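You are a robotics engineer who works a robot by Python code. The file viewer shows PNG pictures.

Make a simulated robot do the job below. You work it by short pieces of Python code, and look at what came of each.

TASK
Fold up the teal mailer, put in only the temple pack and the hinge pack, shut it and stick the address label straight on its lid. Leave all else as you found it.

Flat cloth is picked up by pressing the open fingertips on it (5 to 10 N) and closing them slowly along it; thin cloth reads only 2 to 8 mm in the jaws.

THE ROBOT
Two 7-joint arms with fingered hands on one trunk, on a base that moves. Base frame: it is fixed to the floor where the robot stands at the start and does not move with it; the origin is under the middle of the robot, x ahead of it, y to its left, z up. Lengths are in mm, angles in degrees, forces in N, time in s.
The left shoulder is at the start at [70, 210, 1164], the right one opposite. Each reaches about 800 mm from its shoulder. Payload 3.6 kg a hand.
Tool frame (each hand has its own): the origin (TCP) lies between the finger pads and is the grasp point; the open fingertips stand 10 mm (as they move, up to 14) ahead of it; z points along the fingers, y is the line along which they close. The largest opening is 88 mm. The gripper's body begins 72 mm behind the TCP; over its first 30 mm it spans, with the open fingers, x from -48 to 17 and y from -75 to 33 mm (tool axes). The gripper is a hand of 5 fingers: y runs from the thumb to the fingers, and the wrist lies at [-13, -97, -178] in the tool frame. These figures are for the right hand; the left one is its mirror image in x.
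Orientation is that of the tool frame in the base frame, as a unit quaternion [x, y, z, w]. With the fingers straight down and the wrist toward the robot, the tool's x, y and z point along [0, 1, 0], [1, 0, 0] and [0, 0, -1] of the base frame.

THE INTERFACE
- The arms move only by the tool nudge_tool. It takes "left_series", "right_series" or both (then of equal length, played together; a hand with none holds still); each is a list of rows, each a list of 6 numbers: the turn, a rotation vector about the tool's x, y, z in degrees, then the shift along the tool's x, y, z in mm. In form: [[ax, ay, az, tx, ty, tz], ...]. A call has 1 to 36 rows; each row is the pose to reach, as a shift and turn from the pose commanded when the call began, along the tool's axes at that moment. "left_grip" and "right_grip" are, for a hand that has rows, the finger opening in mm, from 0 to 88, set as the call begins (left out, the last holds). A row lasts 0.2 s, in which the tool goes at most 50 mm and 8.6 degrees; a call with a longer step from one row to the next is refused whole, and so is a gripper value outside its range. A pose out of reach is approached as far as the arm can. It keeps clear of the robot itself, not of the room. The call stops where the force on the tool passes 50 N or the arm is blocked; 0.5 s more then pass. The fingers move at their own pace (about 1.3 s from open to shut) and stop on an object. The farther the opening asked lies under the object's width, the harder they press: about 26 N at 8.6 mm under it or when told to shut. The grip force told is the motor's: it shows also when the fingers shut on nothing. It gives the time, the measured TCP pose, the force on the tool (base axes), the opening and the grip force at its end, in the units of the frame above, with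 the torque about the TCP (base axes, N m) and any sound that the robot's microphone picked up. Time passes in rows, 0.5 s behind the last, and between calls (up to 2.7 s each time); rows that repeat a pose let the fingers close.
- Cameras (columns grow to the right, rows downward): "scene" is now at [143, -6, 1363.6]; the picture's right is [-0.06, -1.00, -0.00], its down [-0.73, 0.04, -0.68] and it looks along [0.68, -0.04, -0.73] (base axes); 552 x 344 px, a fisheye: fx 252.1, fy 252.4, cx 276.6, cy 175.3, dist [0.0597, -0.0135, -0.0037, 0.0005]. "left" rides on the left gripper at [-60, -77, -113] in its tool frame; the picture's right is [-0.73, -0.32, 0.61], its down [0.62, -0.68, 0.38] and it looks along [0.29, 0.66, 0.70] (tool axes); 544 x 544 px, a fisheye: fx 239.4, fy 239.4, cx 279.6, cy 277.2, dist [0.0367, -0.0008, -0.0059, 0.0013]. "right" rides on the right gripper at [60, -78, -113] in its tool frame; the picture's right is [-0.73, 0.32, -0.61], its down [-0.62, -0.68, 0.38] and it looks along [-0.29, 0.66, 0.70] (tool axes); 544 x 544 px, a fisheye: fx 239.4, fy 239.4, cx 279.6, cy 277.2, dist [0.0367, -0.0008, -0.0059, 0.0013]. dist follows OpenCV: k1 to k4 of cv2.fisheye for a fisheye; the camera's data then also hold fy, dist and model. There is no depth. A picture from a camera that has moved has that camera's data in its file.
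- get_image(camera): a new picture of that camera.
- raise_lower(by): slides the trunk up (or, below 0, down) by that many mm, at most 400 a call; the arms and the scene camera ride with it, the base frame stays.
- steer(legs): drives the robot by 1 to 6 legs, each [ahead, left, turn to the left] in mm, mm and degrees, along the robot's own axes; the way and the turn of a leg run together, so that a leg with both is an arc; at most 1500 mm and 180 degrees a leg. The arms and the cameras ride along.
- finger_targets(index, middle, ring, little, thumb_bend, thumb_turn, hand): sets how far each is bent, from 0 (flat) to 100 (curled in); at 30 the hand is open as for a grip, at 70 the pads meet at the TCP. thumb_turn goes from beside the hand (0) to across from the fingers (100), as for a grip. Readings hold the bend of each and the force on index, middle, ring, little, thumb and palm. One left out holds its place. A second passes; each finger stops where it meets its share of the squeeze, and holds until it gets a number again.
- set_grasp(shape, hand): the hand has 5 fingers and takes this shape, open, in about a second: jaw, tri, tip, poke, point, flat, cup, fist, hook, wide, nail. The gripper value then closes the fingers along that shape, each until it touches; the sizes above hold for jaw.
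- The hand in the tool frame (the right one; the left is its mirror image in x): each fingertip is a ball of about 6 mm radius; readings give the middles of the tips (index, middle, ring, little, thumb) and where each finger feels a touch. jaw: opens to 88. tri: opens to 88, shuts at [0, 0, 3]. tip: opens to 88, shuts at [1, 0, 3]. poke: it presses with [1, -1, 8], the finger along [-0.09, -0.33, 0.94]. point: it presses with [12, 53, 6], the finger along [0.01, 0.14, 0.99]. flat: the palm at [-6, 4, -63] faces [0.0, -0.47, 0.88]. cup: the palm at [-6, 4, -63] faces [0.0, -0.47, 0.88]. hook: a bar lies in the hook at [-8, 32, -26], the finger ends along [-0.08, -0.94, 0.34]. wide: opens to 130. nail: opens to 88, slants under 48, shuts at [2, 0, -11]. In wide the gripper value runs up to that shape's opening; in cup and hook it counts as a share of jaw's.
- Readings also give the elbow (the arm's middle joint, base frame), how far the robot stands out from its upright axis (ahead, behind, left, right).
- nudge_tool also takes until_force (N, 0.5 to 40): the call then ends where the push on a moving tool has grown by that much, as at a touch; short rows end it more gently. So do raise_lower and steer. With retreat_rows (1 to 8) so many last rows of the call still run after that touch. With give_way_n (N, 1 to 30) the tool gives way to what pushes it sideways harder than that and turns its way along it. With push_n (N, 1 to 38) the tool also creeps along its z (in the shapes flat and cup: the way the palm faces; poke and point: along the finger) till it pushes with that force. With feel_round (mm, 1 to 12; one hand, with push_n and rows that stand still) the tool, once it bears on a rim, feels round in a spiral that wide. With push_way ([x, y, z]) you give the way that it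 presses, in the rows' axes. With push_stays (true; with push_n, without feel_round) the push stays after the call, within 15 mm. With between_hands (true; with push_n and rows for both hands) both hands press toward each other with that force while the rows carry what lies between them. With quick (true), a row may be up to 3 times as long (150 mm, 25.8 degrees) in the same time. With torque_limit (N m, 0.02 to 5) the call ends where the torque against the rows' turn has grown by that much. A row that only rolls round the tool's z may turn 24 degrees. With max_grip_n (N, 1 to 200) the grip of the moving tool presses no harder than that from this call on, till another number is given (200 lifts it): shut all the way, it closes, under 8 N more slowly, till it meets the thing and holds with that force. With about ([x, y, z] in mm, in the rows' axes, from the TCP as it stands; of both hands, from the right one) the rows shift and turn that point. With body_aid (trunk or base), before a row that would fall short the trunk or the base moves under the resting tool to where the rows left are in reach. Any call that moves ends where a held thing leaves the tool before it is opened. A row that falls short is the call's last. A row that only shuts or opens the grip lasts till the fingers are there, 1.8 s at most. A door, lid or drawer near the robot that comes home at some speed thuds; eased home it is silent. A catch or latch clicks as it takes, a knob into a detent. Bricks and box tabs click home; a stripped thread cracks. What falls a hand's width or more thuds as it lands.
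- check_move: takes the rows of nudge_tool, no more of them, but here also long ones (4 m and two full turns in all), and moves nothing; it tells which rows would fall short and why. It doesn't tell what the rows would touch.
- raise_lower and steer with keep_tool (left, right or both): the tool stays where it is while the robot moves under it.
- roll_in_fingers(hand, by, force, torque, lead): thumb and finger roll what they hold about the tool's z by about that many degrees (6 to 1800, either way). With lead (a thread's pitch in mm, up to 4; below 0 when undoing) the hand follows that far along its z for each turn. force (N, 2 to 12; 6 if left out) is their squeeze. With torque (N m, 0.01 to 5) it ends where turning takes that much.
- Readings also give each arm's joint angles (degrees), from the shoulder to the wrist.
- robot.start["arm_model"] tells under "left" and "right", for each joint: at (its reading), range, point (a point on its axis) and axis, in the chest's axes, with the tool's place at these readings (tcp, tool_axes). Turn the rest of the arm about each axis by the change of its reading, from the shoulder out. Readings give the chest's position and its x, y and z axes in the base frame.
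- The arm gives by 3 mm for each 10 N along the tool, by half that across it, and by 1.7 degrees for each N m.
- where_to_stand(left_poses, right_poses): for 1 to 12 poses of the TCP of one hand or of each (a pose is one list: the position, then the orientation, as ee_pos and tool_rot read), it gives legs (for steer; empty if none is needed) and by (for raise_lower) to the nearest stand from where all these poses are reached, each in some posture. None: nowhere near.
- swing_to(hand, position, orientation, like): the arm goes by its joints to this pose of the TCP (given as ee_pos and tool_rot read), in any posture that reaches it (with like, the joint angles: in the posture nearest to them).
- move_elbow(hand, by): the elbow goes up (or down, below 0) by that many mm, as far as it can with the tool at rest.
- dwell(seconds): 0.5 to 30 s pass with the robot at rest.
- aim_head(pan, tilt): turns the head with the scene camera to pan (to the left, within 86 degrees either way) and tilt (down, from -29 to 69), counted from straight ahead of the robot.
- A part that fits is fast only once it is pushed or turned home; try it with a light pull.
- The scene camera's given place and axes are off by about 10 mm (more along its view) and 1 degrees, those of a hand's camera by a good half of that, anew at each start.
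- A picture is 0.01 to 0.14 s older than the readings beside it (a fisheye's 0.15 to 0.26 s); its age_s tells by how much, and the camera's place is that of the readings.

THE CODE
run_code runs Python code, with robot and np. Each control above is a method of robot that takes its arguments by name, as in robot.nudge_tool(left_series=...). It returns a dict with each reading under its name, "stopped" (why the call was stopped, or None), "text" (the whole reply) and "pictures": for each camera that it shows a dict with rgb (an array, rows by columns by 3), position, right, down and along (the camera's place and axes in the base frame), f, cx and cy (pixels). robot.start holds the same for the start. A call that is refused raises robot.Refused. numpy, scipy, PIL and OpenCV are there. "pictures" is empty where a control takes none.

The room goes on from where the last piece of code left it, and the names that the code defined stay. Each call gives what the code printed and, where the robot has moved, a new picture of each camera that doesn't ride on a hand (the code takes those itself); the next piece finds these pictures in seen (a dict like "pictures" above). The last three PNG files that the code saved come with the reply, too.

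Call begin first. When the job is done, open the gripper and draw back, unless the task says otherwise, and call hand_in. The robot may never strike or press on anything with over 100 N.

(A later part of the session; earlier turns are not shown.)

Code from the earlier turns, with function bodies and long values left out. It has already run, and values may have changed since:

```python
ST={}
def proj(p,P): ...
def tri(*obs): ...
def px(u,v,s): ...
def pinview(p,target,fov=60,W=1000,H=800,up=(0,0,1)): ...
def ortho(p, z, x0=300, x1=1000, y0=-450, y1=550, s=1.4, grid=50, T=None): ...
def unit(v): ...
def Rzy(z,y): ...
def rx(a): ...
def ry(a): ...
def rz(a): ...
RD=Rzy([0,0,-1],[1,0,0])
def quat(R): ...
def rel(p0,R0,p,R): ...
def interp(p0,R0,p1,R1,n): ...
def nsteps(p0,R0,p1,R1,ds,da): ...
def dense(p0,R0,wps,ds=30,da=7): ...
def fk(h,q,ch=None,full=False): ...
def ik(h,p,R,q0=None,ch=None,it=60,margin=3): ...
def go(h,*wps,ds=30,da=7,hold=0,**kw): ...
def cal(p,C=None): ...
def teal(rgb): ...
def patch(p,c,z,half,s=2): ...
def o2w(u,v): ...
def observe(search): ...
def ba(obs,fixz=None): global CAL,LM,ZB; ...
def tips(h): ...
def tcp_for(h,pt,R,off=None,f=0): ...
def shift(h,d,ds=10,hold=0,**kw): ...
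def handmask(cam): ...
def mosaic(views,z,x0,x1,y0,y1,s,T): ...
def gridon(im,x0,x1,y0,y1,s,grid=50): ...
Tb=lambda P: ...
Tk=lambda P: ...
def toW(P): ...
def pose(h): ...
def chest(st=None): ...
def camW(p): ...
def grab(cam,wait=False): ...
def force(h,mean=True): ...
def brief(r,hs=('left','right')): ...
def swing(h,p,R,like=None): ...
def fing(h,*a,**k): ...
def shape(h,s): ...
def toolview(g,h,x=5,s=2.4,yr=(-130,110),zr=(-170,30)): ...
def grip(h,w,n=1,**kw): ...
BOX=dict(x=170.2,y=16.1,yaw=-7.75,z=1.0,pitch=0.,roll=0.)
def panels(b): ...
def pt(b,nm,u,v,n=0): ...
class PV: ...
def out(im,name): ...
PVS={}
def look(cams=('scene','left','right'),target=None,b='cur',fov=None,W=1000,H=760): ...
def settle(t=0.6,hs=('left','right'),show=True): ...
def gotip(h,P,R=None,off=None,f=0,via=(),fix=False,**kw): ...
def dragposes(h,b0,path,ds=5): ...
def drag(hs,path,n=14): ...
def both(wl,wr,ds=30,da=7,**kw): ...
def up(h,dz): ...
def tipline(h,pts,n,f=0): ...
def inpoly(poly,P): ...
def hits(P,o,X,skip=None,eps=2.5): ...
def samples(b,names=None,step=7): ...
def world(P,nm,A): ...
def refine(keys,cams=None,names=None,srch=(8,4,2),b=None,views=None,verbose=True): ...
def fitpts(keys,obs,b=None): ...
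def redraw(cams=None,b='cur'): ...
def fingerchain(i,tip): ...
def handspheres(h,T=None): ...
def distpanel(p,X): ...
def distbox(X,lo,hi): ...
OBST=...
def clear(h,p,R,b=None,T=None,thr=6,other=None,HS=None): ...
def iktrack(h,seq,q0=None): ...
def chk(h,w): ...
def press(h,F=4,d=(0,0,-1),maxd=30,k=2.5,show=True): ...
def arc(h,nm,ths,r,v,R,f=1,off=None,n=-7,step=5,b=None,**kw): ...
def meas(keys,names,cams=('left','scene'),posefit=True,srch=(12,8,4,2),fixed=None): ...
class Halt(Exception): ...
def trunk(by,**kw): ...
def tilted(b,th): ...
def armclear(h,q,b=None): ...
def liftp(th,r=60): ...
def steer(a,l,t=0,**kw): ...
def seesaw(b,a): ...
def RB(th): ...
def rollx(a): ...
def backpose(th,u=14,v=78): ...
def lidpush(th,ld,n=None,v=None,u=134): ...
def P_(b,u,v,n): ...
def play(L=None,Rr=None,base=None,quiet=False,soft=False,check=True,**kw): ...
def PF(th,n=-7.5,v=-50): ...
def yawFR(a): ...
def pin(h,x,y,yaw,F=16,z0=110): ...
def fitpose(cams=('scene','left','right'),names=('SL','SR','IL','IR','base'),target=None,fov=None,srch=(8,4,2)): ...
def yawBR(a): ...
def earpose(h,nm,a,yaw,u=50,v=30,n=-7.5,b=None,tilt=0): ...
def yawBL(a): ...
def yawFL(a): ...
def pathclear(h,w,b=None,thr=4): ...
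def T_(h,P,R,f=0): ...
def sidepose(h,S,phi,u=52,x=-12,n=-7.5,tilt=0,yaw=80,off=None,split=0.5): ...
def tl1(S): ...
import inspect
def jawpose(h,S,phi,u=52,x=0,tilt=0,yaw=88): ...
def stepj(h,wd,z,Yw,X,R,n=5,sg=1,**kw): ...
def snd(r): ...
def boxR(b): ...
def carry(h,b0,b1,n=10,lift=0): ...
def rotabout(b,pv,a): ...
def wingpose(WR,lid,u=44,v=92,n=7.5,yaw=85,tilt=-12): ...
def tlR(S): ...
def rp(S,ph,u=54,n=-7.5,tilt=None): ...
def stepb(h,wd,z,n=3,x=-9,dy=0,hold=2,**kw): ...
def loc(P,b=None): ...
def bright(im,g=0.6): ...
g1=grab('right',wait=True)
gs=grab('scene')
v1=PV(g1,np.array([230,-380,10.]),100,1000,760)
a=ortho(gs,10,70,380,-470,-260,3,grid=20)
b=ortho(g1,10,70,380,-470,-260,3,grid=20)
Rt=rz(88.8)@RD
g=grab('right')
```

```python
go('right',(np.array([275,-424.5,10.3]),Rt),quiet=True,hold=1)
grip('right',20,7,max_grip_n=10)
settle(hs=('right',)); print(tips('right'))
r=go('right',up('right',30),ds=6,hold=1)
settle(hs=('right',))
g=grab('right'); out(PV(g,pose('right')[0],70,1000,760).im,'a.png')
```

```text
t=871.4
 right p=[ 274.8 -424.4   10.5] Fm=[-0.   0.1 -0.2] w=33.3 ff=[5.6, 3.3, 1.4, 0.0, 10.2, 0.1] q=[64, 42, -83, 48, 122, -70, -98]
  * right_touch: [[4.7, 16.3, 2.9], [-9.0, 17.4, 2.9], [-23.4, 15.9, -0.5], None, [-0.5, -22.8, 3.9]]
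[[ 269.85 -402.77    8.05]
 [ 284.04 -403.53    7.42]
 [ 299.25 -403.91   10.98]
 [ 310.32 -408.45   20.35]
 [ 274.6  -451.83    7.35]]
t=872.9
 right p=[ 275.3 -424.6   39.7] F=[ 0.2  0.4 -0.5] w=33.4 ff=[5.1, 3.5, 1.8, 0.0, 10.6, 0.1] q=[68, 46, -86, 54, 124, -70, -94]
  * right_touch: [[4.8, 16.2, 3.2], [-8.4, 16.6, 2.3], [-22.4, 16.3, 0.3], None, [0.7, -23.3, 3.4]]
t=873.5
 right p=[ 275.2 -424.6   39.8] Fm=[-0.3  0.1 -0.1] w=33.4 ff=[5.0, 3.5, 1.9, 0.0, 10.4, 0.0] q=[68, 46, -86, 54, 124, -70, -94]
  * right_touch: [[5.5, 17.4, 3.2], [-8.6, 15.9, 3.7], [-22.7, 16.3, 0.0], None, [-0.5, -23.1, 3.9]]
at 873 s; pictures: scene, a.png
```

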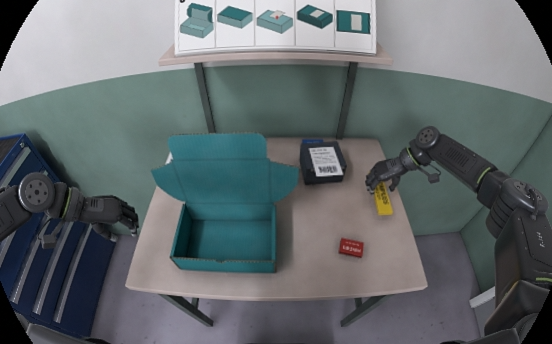

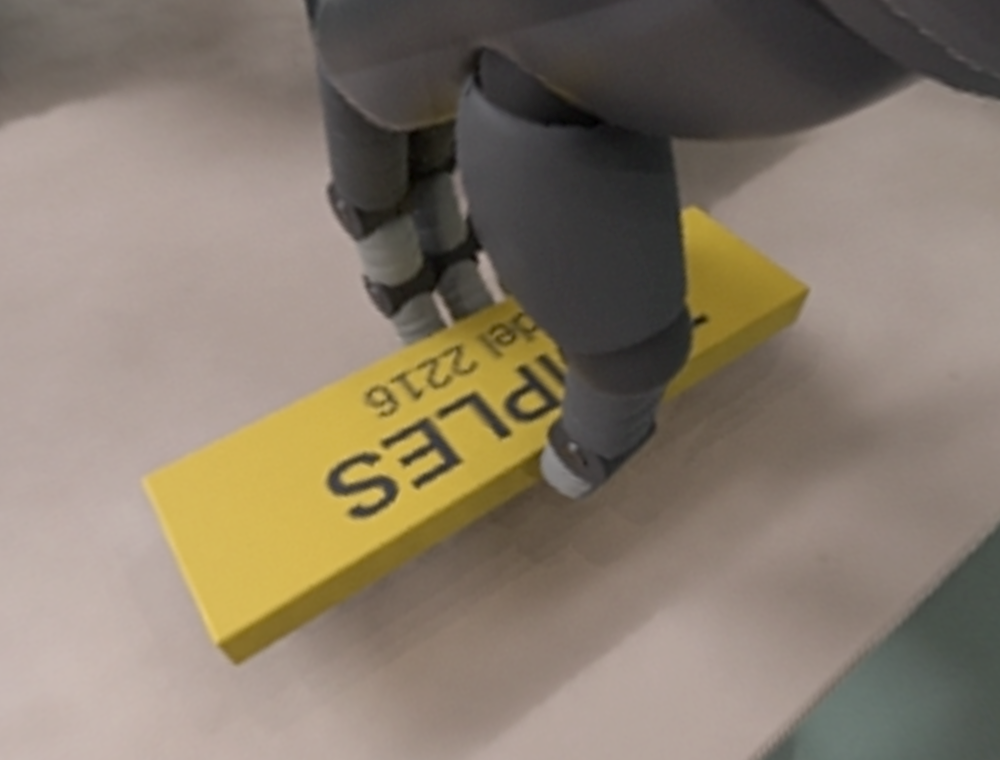

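```python
del OBST['temple']
BOX.update(x=135,y=-6.3,yaw=0.1)
PT=pt(BOX,'base',22,0,0)
w=[(np.array([275,-424.5,110.]),Rt),(np.array([130,-350,115.]),rz(70)@RD),(np.array([110,-200,115.]),rz(40)@RD),(np.array([125,-60,115.]),rz(16)@RD),(np.array([PT[0]-4,PT[1],112.]),rz(8)@RD),(np.array([PT[0],PT[1],14.]),rz(8)@RD)]
pathclear('right',w)
def packclear(seq,half=(75,21),c=(-3,-3.4),zb=10.5):
    X=np.array([[c[0]+a*half[0],c[1]+b*half[1],zb] for a in np.linspace(-1,1,11) for b in(-1,0,1)]); o=[]
    for p,R in seq:
        Q=X@R.T+p; D={k:distpanel(q,Q).min() for k,q in panels(BOX).items() if k!='base'}; D.update({k:distbox(Q,*v).min() for k,v in OBST.items() if k!='table'})
        k=min(D,key=D.get); o.append((round(D[k]),k))
    return min(o)
seq=dense(*pose('right'),w,ds=12); print(packclear(seq))
chk('right',w)
q=None
for p,R in w:
    q,e,ea=ik('right',p,R,q0=q); print(np.round(q),round(e,1),armclear('right',q))
```

```text
right path: [['base/idx3:2', 'base/mid3:3', 'base/th3:4']]  []
(23, 'B')
every row is in reach
[ 74.  50. -84.  62. 122. -74. -86.] 0.0 ('shelf', 134)
[ 60.  75. -78. 119.  97. -47. -36.] 0.0 ('hinge', 240)
[ 67.  52. -90. 135.  39. -62.  51.] 0.0 ('WR', 180)
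[  98.    8. -118.  118.   45.  -71.  110.] 0.0 ('tuck', 138)
[  97.   -4. -117.  102.   53.  -71.  112.] 0.0 ('tuck', 114)
[  73.   -1. -112.   91.   33.  -75.  103.] 0.0 ('F', 66)
at 873 s; pictures: scene
```

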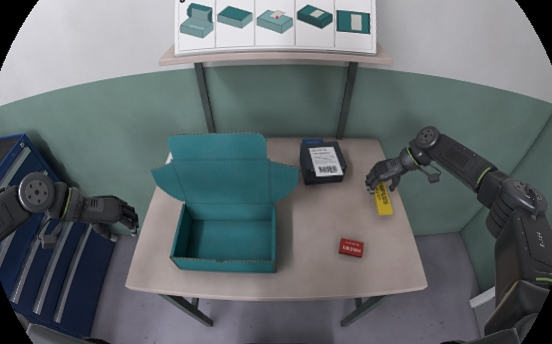

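```python
r=go('right',*w[:5],ds=22,da=5,hold=2)
look(cams=('scene','right','left'),target=pt(BOX,'base',0,0,50),fov={'scene':45,'right':100,'left':80})
print(toW(ST['right_elbow']))
chk('right',w[5:])
```

```text
t=880.1
 right p=[154.6  -2.7 112.8] Fm=[ 0.5  0.6 -0.4] w=31.3 ff=[5.3, 3.6, 0.7, 0.1, 9.5, 0.0] q=[90, -1, -110, 102, 48, -78, 107]
  * right_touch: [[5.7, 17.1, 3.8], [-9.5, 16.2, 3.2], [-22.6, 16.3, -0.1], None, [0.3, -22.9, 3.4]]
[  92.21 -304.53  389.3 ]
every row is in reach
at 880 s; pictures: scene, a.png, b.png, c.png
```

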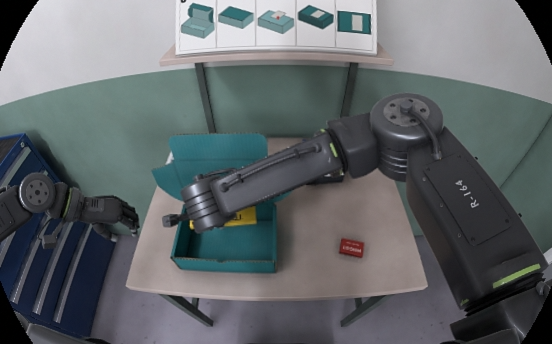

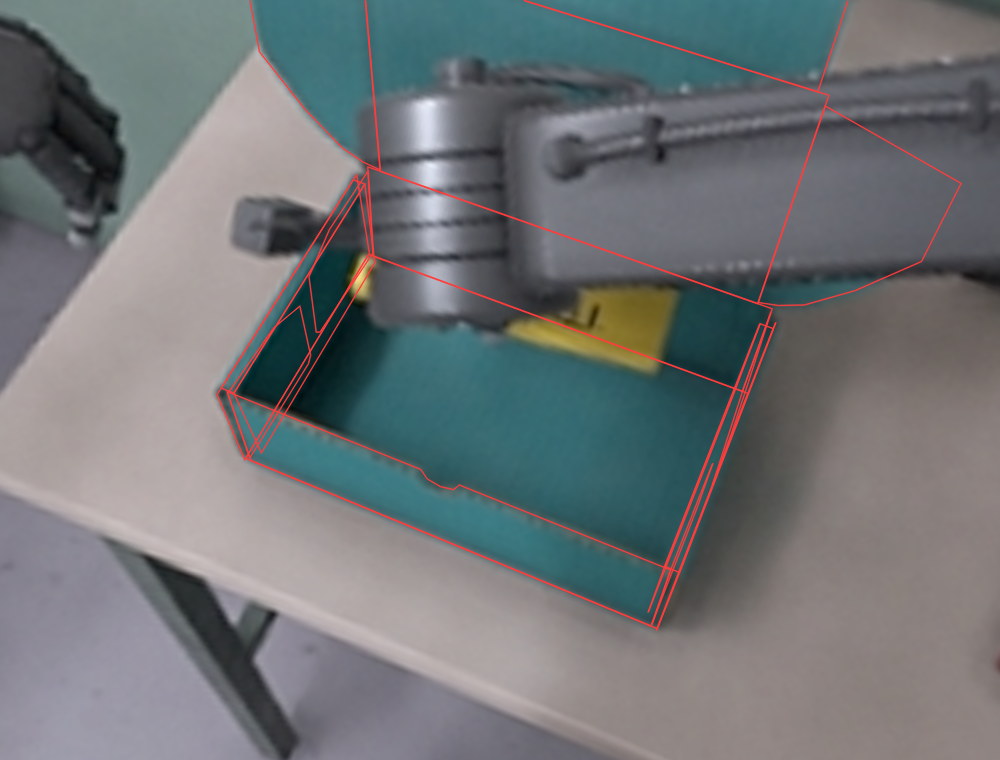

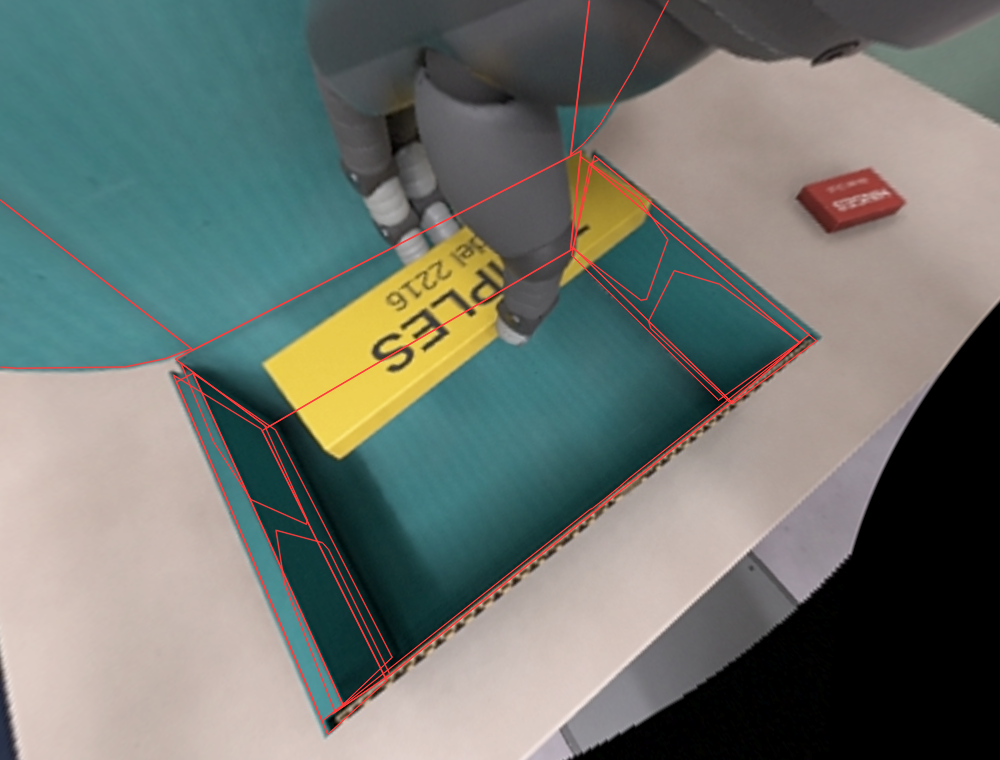

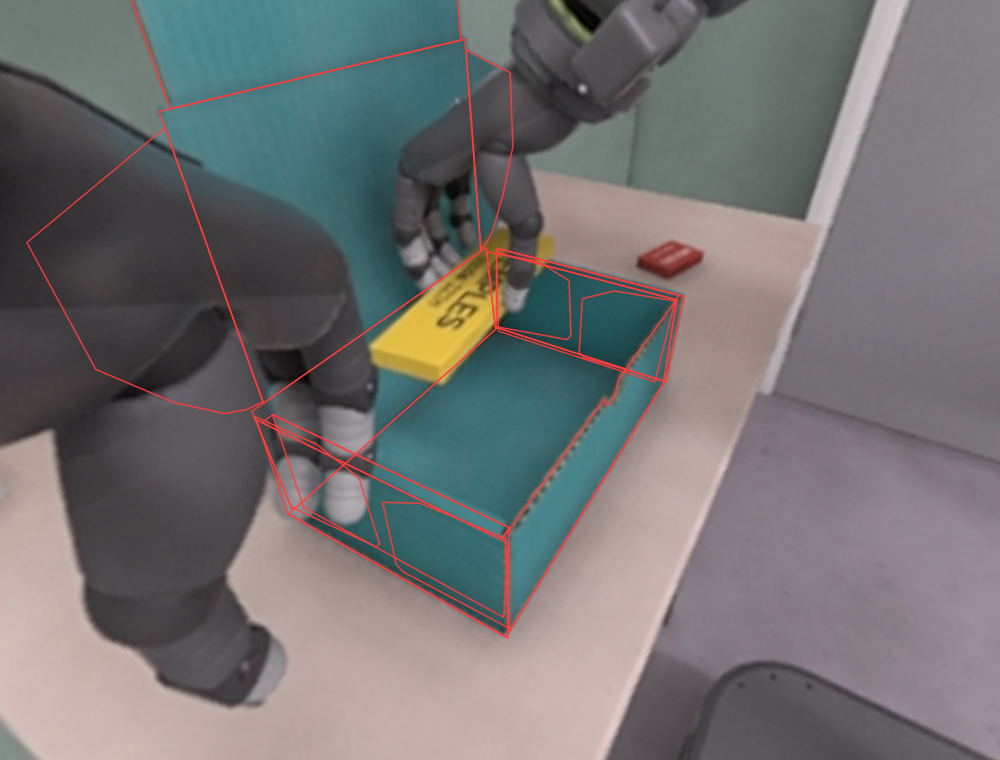

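```python
Rp=rz(6)@RD
go('right',(np.array([PT[0]+1,PT[1]+2,30.]),Rp),ds=15,quiet=True,hold=1)
r=go('right',(np.array([PT[0]+1,PT[1]+2,11.5]),Rp),ds=2,until_force=2.5)
settle(hs=('right',))
grip('right',52,6)
print(tips('right'))
r=go('right',up('right',100),ds=15,hold=1)
look(cams=('right','left'),target=pt(BOX,'base',0,0,20),fov={'right':90,'left':80})
```

```text
t=884.6 STOP: stopped in row 10 (right hand): the force on the tool changed by as much as was asked; the commanded pose now 
 right p=[161.1  -4.5  14.1] F=[ 0.3  0.2 -0.6] w=31.4 ff=[5.9, 4.0, 0.7, 0.0, 10.5, 0.1] q=[72, -1, -111, 90, 33, -76, 104]
  * right_touch: [[5.2, 16.6, 4.1], [-9.4, 16.2, 2.4], [-22.7, 15.8, 0.4], None, [-0.2, -23.3, 2.9]]
t=885.2
 right p=[161.   -4.7  14.2] Fm=[ 0.2 -0.1  0.1] w=31.4 ff=[5.9, 3.8, 0.8, 0.0, 10.4, 0.0] q=[72, -1, -111, 90, 33, -76, 104]
  * right_touch: [[4.6, 17.5, 4.8], [-10.4, 15.7, 3.0], [-22.9, 16.0, 0.0], None, [-0.5, -23.6, 2.8]]
[[192.38   3.63   9.12]
 [193.97  -9.68  11.29]
 [195.58 -24.1   14.56]
 [198.72 -36.36  23.81]
 [128.4   -8.52  10.69]]
t=889.4
 right p=[159.7  -6.  112.6] F=[-0.5  0.2 -0.1] w=55.2 ff=[0.0, 0.1, 0.1, 0.1, 0.0, 0.1] q=[91, -1, -111, 101, 50, -77, 108]
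at 889 s; pictures: scene, a.png, b.png
```

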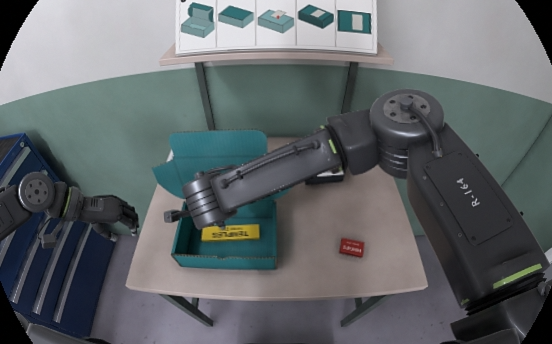

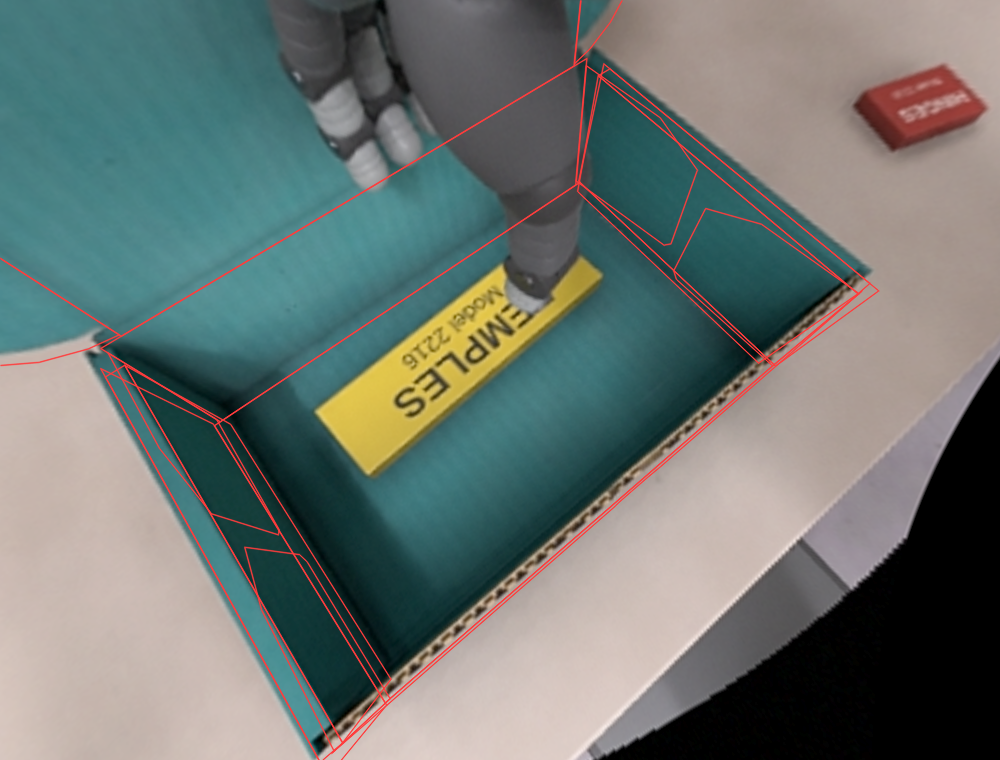

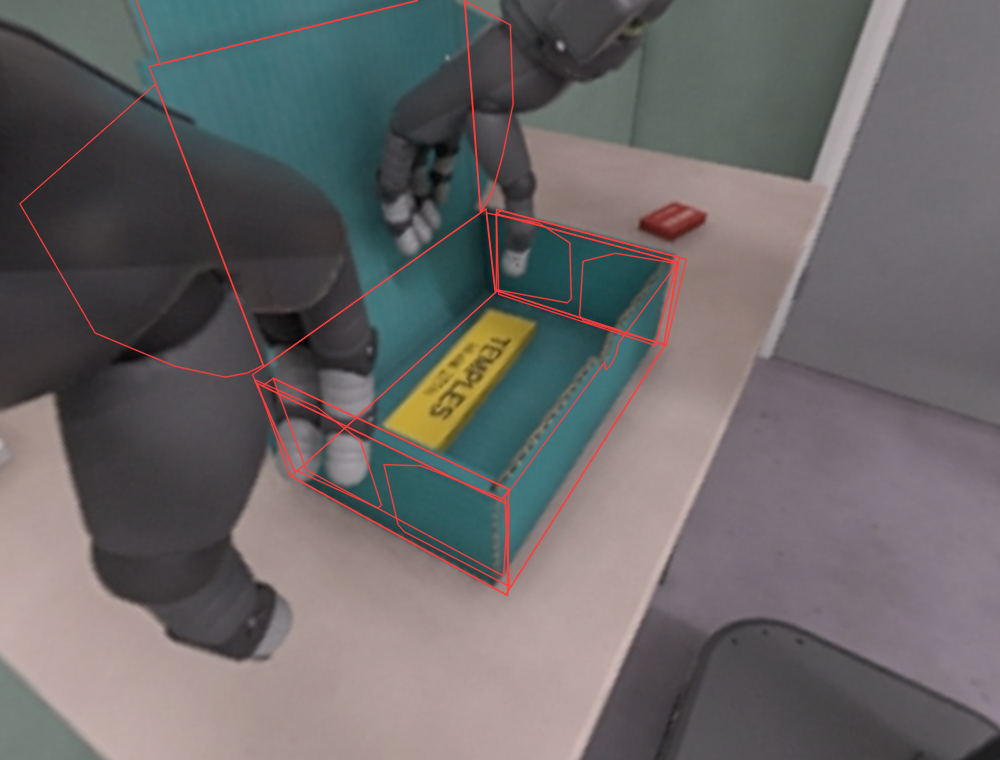

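```python
BOX.update(x=142)
refine('x y yaw',cams=['left','right'],srch=(8,4,2))
v=PVS['right']; print([np.round(loc(v.onz(*uv,13.5)),1)[:2].tolist() for uv in((316,411),(369,476),(603,273),(582,255))])
Rh=rz(74.5)@RD; PH=np.array([122.4,-319,0])-Rh@np.array([-2,-2,0])
w=[(np.array([125,-60,118.]),rz(18)@RD),(np.array([105,-200,118.]),rz(45)@RD),(PH+[0,0,80],Rh)]
pathclear('right',w)
go('right',*w,quiet=True)
grip('right',80,5)
go('right',(PH+[0,0,32],Rh),quiet=True,hold=2)
g=grab('right'); out(np.hstack([ortho(g,12,60,190,-390,-250,4,grid=20)]),'a.png'); print(tips('right'))
```

```text
{'x': 141.9, 'y': -5.8, 'yaw': 0.5} n [441, 408] med 0.49
[[37.1, 73.9], [-3.5, 71.5], [7.7, -80.6], [22.6, -79.5]]
right path: []  []
[[ 127.58 -271.36   29.32]
 [ 140.39 -275.73   29.06]
 [ 155.46 -277.8    31.99]
 [ 166.94 -282.31   46.82]
 [ 107.7  -361.69   30.67]]
at 895 s; pictures: scene, a.png
```

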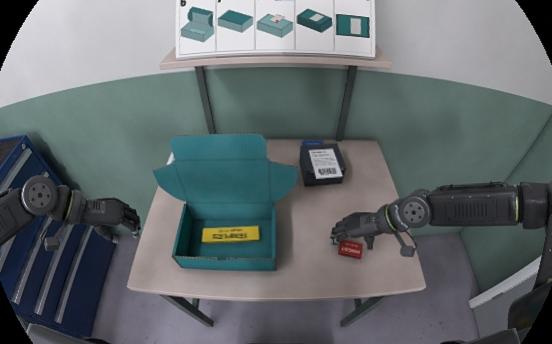

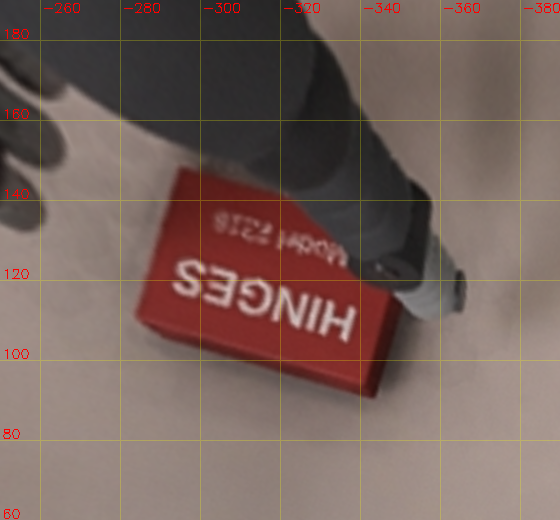

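```python
PH=np.array([121.7,-318.3,0])-Rh@np.array([-2,-2,0])
r=go('right',(PH+[0,0,11],Rh),ds=3,until_force=4,hold=1,quiet=True)
grip('right',35,7,max_grip_n=9)
r=go('right',up('right',25),ds=6,hold=1)
del OBST['hinge']
Rq=rz(88)@RD; PQ=pt(BOX,'base',-31,0,-1)-Rq@np.array([-2,-2,0])
w=[(PH+[0,0,108],Rh),(PQ+[0,-60,108],rz(84)@RD),(PQ+[0,0,100],Rq),(PQ+[0,0,34],Rq)]
pathclear('right',w); print(clear('right',PQ+[0,0,13],Rq))
r=go('right',*w,ds=22,hold=2)
look(cams=('right','left'),target=pt(BOX,'base',-20,0,20),fov={'right':90,'left':70})
```

```text
t=901.2
 right p=[ 119.5 -312.8   35.9] F=[-0.2  0.7 -0.3] w=55.0 ff=[4.6, 2.4, 1.6, 0.0, 8.5, 0.0] q=[86, 63, -123, 113, 98, -24, -39]
  * right_touch: [[5.1, 30.2, 3.1], [-8.6, 30.1, 2.9], [-23.9, 28.9, 0.1], None, [-0.3, -30.2, 3.6]]
right path: []  []
['base/th3:1', 'base/mid3:2', 'base/idx3:2', 'base/ring3:5', 'table/th3:3', 'table/mid3:4', 'table/idx3:4']
t=906.1
 right p=[110.6  -3.6  36.2] Fm=[ 0.5  0.6 -1.3] w=55.7 ff=[4.6, 2.3, 1.3, 0.1, 8.3, 0.0] q=[80, 10, -114, 95, 75, -28, 4]
  * right_touch: [[5.0, 29.9, 3.3], [-9.8, 30.2, 3.4], [-21.7, 28.6, -0.1], None, [0.5, -29.6, 2.9]]
at 906 s; pictures: scene, a.png, b.png
```

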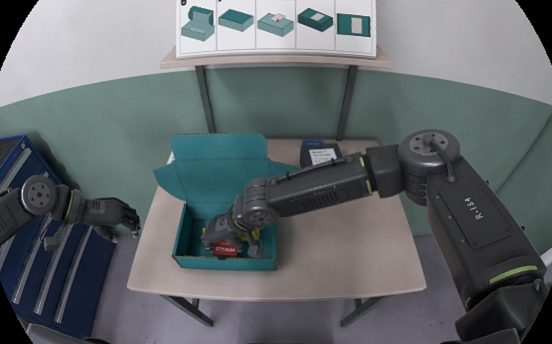

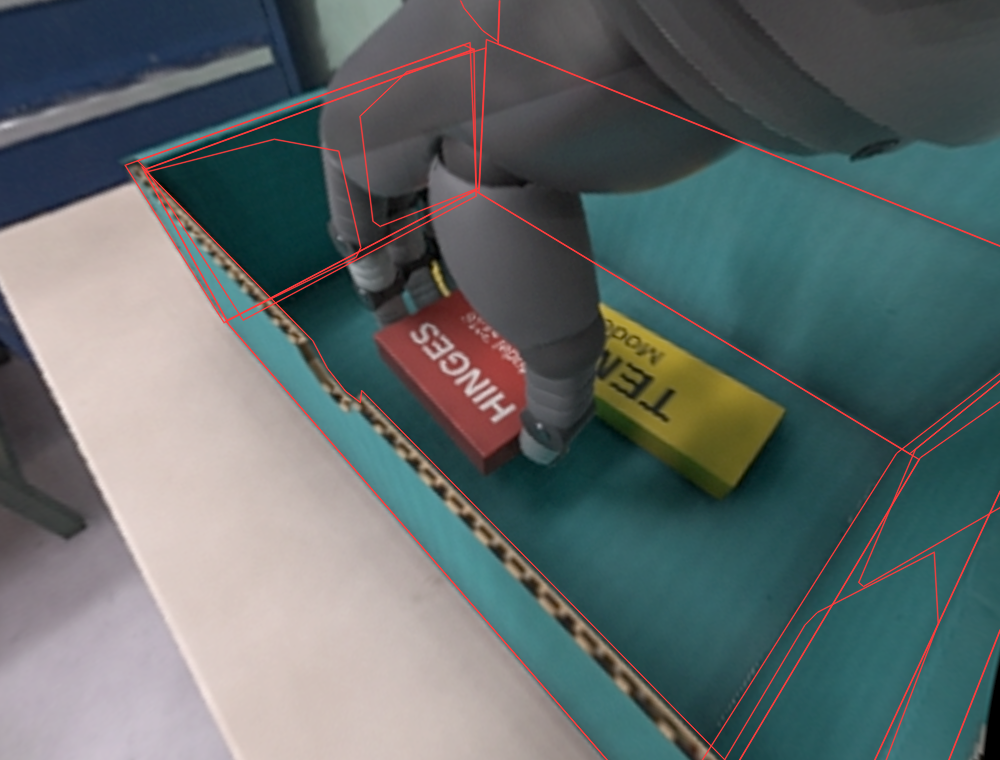

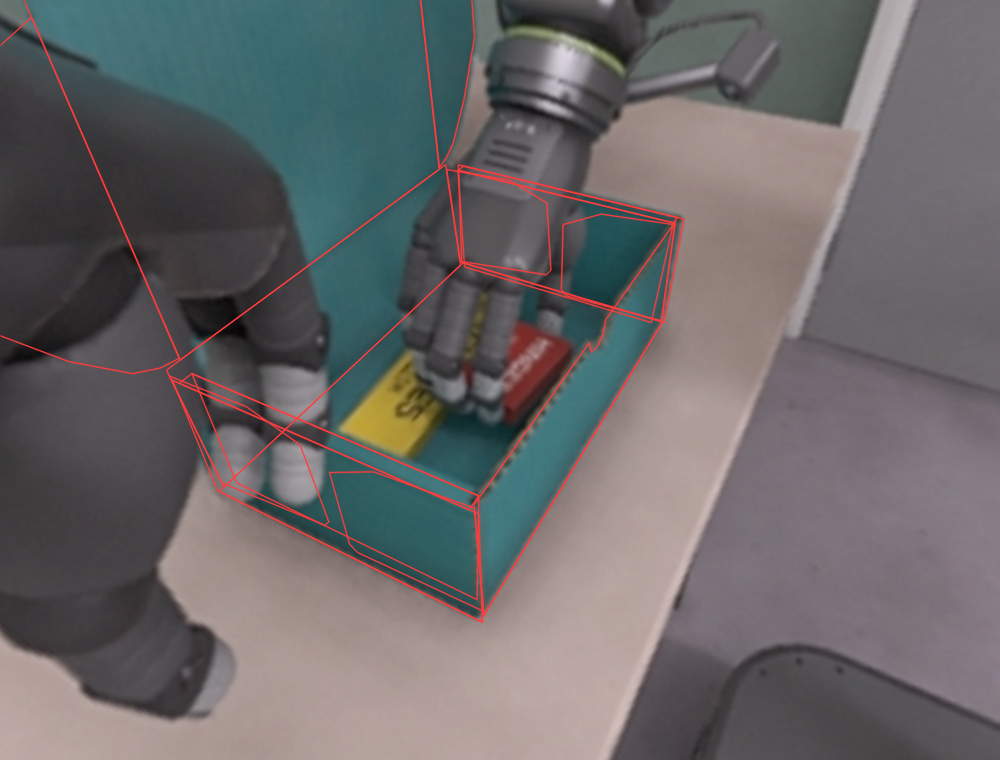

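```python
r=go('right',(PQ+[0,0,11.5],Rq),ds=2,until_force=2.5)
grip('right',74,6)
r=go('right',up('right',105),ds=15,hold=1,quiet=True)
go('right',(np.array([80,-150,150.]),rz(70)@RD),quiet=True,hold=2)
look(cams=('right','left','scene'),target=pt(BOX,'base',0,0,20),fov={'right':70,'left':70,'scene':40})
refine('x y yaw',srch=(6,3,2))
```

```text
t=909.4 STOP: stopped in row 13 (right hand): the force on the tool changed by as much as was asked; the commanded pose now 
 right p=[108.8  -3.7  13.2] F=[0.2 0.4 0.6] w=55.0 ff=[4.8, 2.3, 1.2, 0.0, 8.3, 0.0] q=[78, 9, -116, 92, 72, -26, 4]
  * right_touch: [[4.9, 30.3, 3.6], [-9.2, 29.1, 2.6], [-22.7, 28.9, 0.7], None, [0.1, -29.7, 2.9]]
{'x': 142.6, 'y': -5.5, 'yaw': 0.5} n [518, 508, 448] med 0.53
at 915 s; pictures: scene, a.png, b.png, c.png
```

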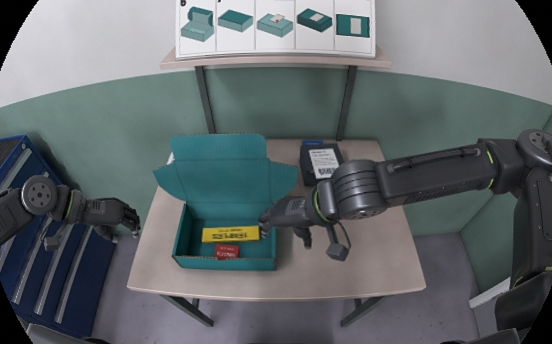

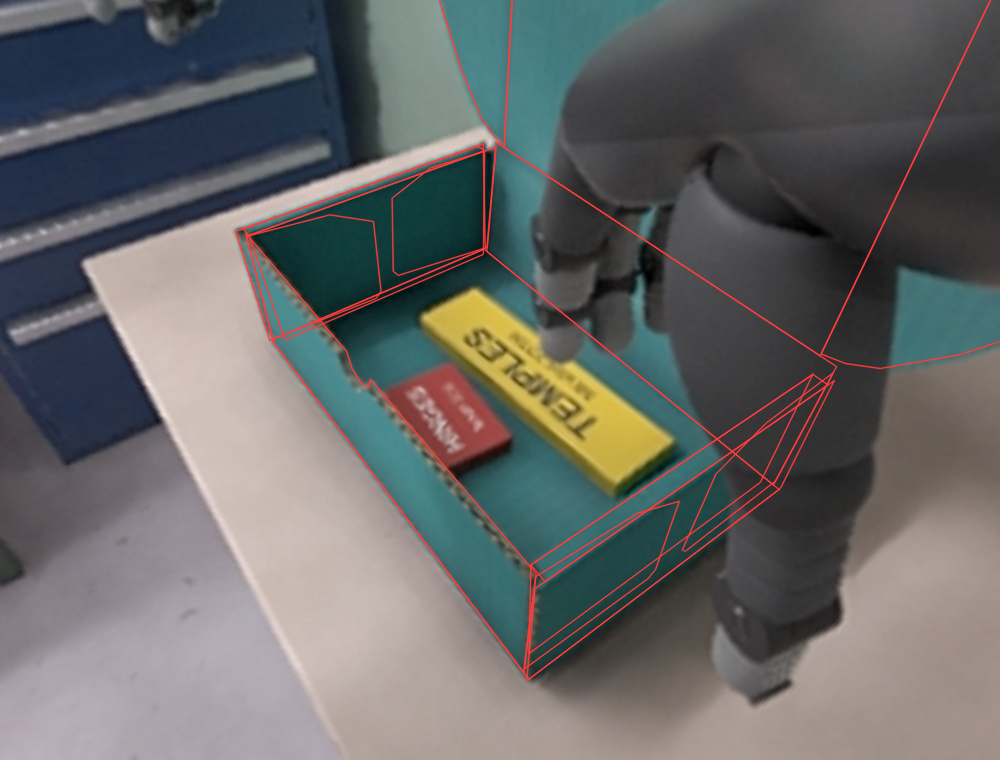

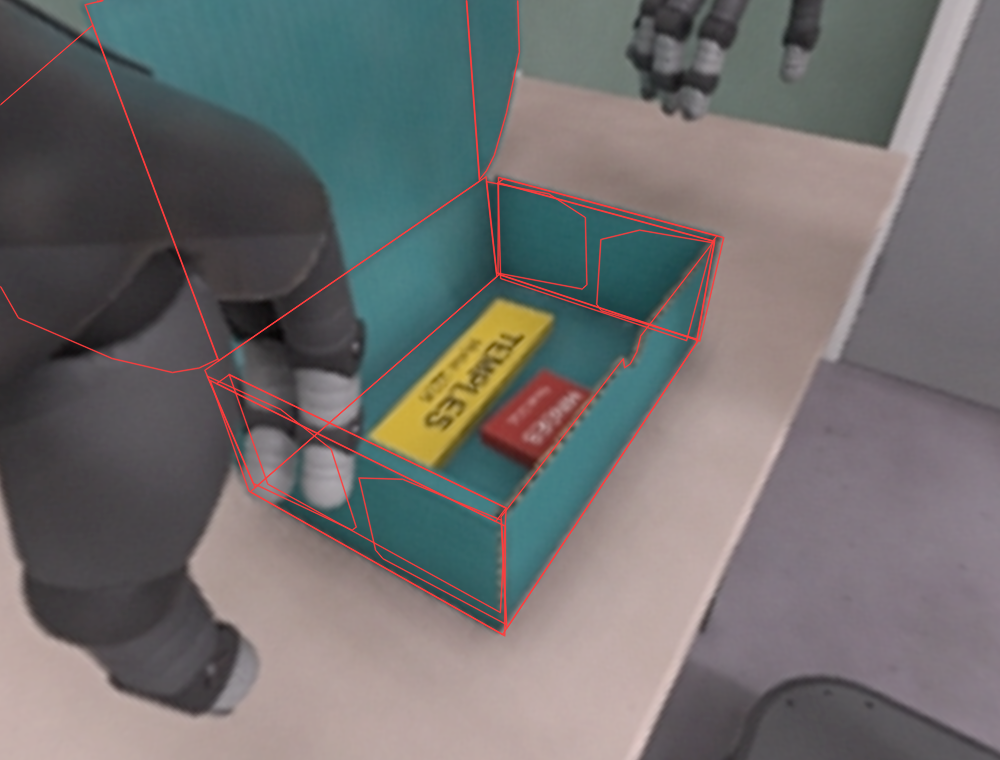

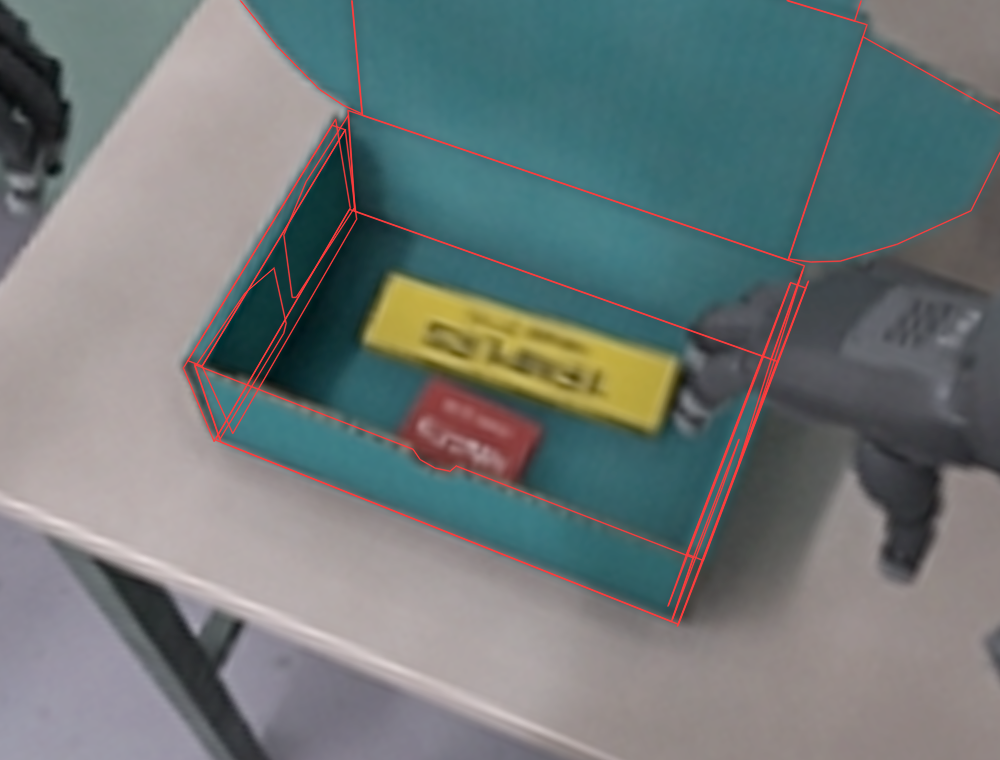

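```python
w=[(np.array([130,-270,130.]),rz(65)@RD),(np.array([270,-330,95.]),rz(55)@RD)]
pathclear('right',w)
go('right',*w,quiet=True,hold=2)
gA=grab('right',wait=True); T0=np.array([370,-270,65.])
vA=PV(gA,T0,70,1000,760); out(vA.im,'a.png'); print(gA['position'])
w=[(np.array([290,-400,50.]),rz(75)@ry(-35)@RD)]
pathclear('right',w); chk('right',w)
go('right',*w,quiet=True,hold=2)
gB=grab('right',wait=True)
vB=PV(gB,T0,60,1000,760); out(vB.im,'b.png'); print(gB['position'])
gS=grab('scene'); vS=PV(gS,T0,20,1000,760); out(vS.im,'c.png')
```

```text
right path: []  []
[ 175.49 -365.47  218.97]
right path: []  []
every row is in reach
[ 195.86 -516.85  102.02]
at 921 s; pictures: scene, a.png, b.png, c.png
```

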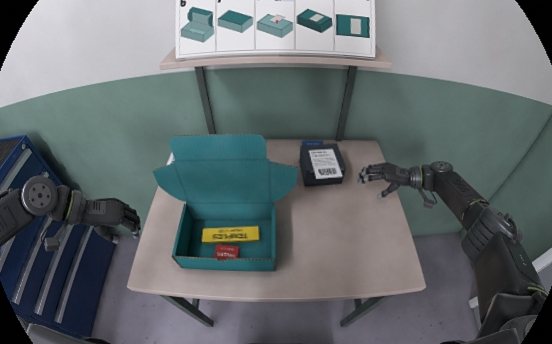

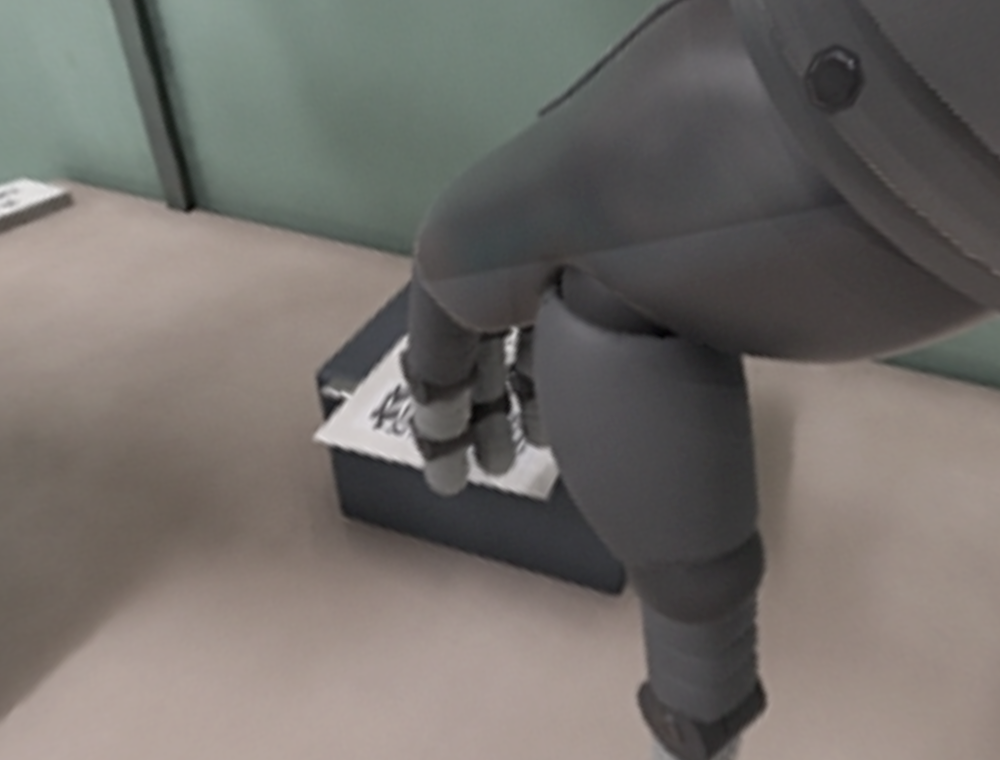

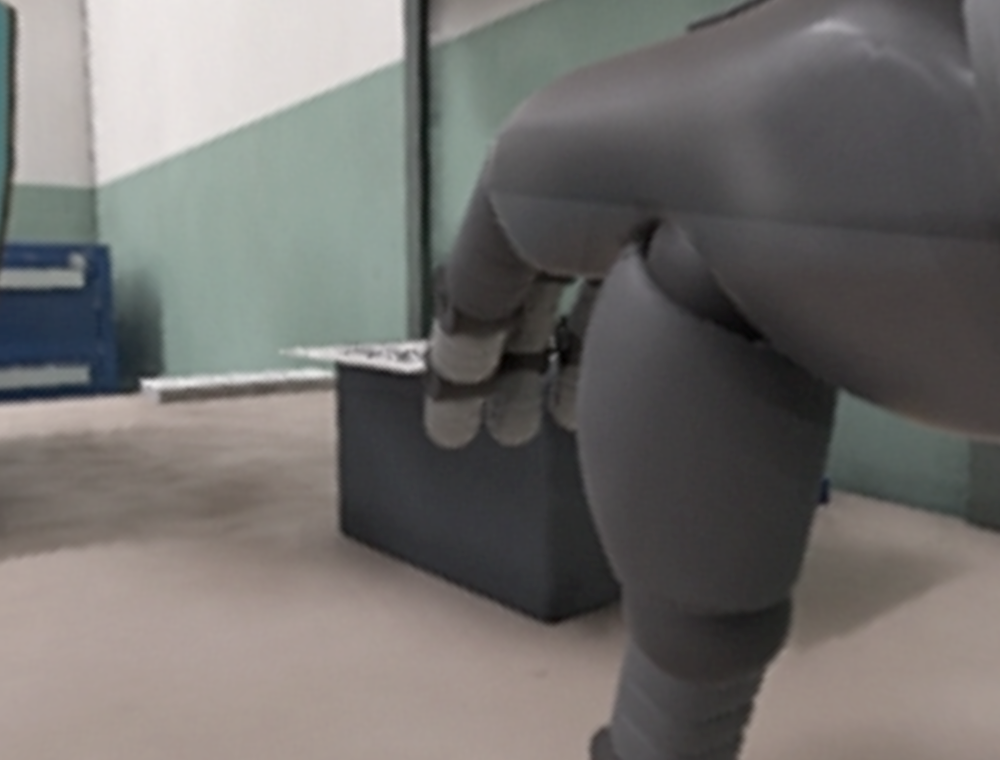

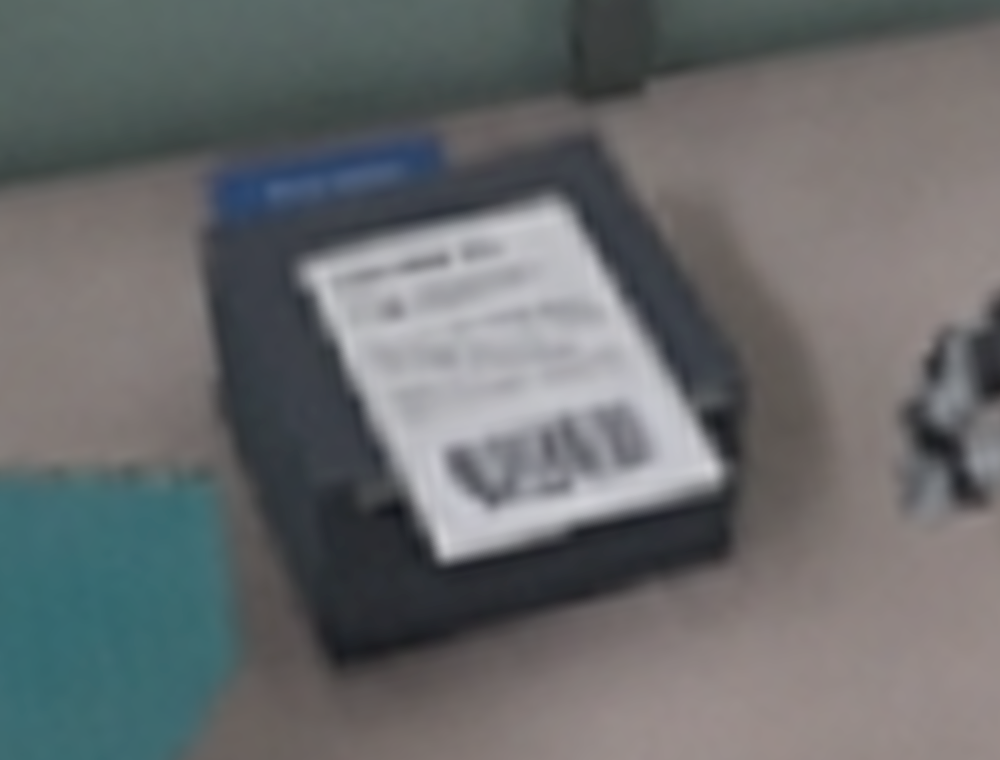

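```python
w=[(np.array([270,-410,90.]),rz(50)@ry(-25)@RD),(np.array([335,-395,85.]),rz(15)@ry(-25)@RD)]
pathclear('right',w); chk('right',w)
go('right',*w,quiet=True,hold=2)
gC=grab('right',wait=True)
vC=PV(gC,T0,60,1000,760); out(vC.im,'a.png'); print(gC['position'],ST['right_joint angles'])
```

```text
right path: []  []
every row is in reach
[ 199.74 -373.62  165.14] [96.5, 51.0, -138.8, 93.1, 152.4, 25.3, -45.2]
at 924 s; pictures: scene, a.png
```

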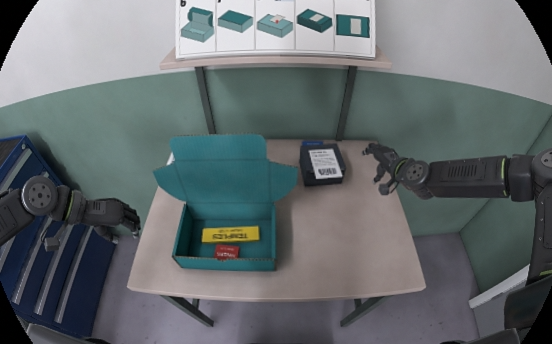

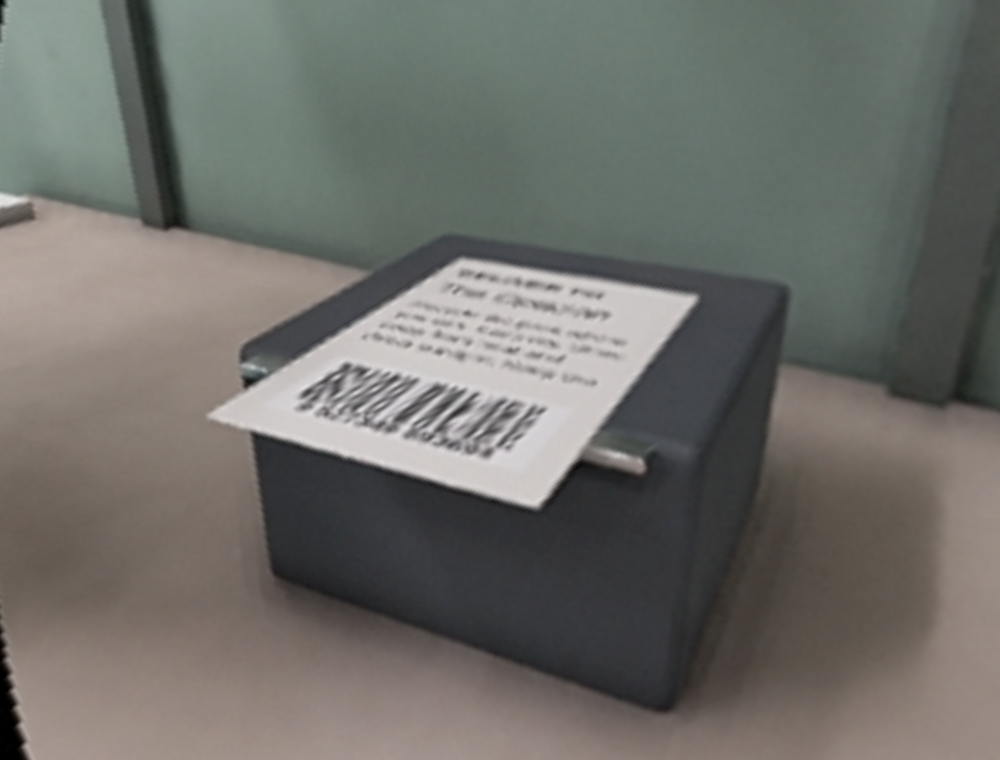

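```python
def T3(*o): 
    X,e=tri(*[(v.g,*v.raw(u,w_)) for v,u,w_ in o]); return np.round(X,1),e
print('front-left',T3((vC,208,417),(vA,313,439),(vB,280,352),(vS,442,563)))
print('front-right',T3((vC,538,508),(vA,547,498),(vS,729,478)))
print('back-left',T3((vC,459,257),(vS,299,264)))
print('back-right',T3((vC,700,295),(vS,563,194)))
for z in (68,70,72): print(z,[np.round(vC.onz(*uv,z),1)[:2].tolist() for uv in((208,417),(538,508),(700,295),(459,257),(644,460),(245,368))])
print('base corners',[np.round(vC.onz(*uv,0),1)[:2].tolist() for uv in((273,577),(672,712))])
w=[(np.array([250,-390,130.]),rz(45)@ry(-15)@RD),(np.array([90,-350,190.]),rz(72)@RD)]
pathclear('right',w); go('right',*w)
```

```text
Traceback (most recent call last):
  File "code151", line 3, in <module>
    print('front-left',T3((vC,208,417),(vA,313,439),(vB,280,352),(vS,442,563)))
                       ~~^^^^^^^^^^^^^^^^^^^^^^^^^^^^^^^^^^^^^^^^^^^^^^^^^^^^^
  File "code151", line 2, in T3
    X,e=tri(*[(v.g,*v.raw(u,w_)) for v,u,w_ in o]); return np.round(X,1),e
        ~~~^^^^^^^^^^^^^^^^^^^^^^^^^^^^^^^^^^^^^^^
  File "code3", line 24, in tri
    for p,u,v in obs:
        ^^^^^
ValueError: too many values to unpack (expected 3)
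at 924 s; pictures: none, as the robot has not moved
```

```python
print(len(vC.raw(208,417)))
def T3(*o): 
    X,e=tri(*[v.raw(u,w_) for v,u,w_ in o]); return np.round(X,1),e
print('front-left',T3((vC,208,417),(vA,313,439),(vB,280,352),(vS,442,563)))
print('front-right',T3((vC,538,508),(vA,547,498),(vS,729,478)))
print('back-left',T3((vC,459,257),(vS,299,264)))
print('back-right',T3((vC,700,295),(vS,563,194)))
for z in (68,70,72): print(z,[np.round(vC.onz(*uv,z),1)[:2].tolist() for uv in((208,417),(538,508),(700,295),(459,257),(644,460),(245,368))])
print('base corners',[np.round(vC.onz(*uv,0),1)[:2].tolist() for uv in((273,577),(672,712))])
w=[(np.array([250,-390,130.]),rz(45)@ry(-15)@RD),(np.array([90,-350,190.]),rz(72)@RD)]
pathclear('right',w); go('right',*w)
```

```text
3
front-left (array([ 302.9, -237.8,   75.7]), [1.3, 0.5, 0.6, 0.9])
front-right (array([ 310.3, -313.9,   76.6]), [0.4, 0.2, 0.2])
back-left (array([ 416.7, -226. ,   76.6]), [0.5, 0.5])
back-right (array([ 424.8, -302.8,   76.9]), [0.1, 0.1])
68 [[313.7, -225.5], [321.7, -308.0], [447.4, -295.6], [439.0, -211.3], [348.6, -318.6], [336.7, -213.6]]
70 [[311.4, -228.6], [319.2, -309.3], [442.3, -297.2], [434.1, -214.6], [345.5, -319.7], [333.9, -216.9]]
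72 [[309.0, -231.6], [316.7, -310.7], [437.2, -298.8], [429.1, -218.0], [342.4, -320.9], [331.1, -220.2]]
base corners [[336.4, -212.7], [349.9, -330.8]]
right path: []  []
t=927.1
 right p=[  91.4 -353.6  190.5] F=[-0.3  0.2  0.6] w=74.3 ff=[0.1, 0.1, 0.0, 0.0, 0.1, 0.1] q=[111, 83, -120, 130, 106, -49, -34]
at 927 s; pictures: scene
```

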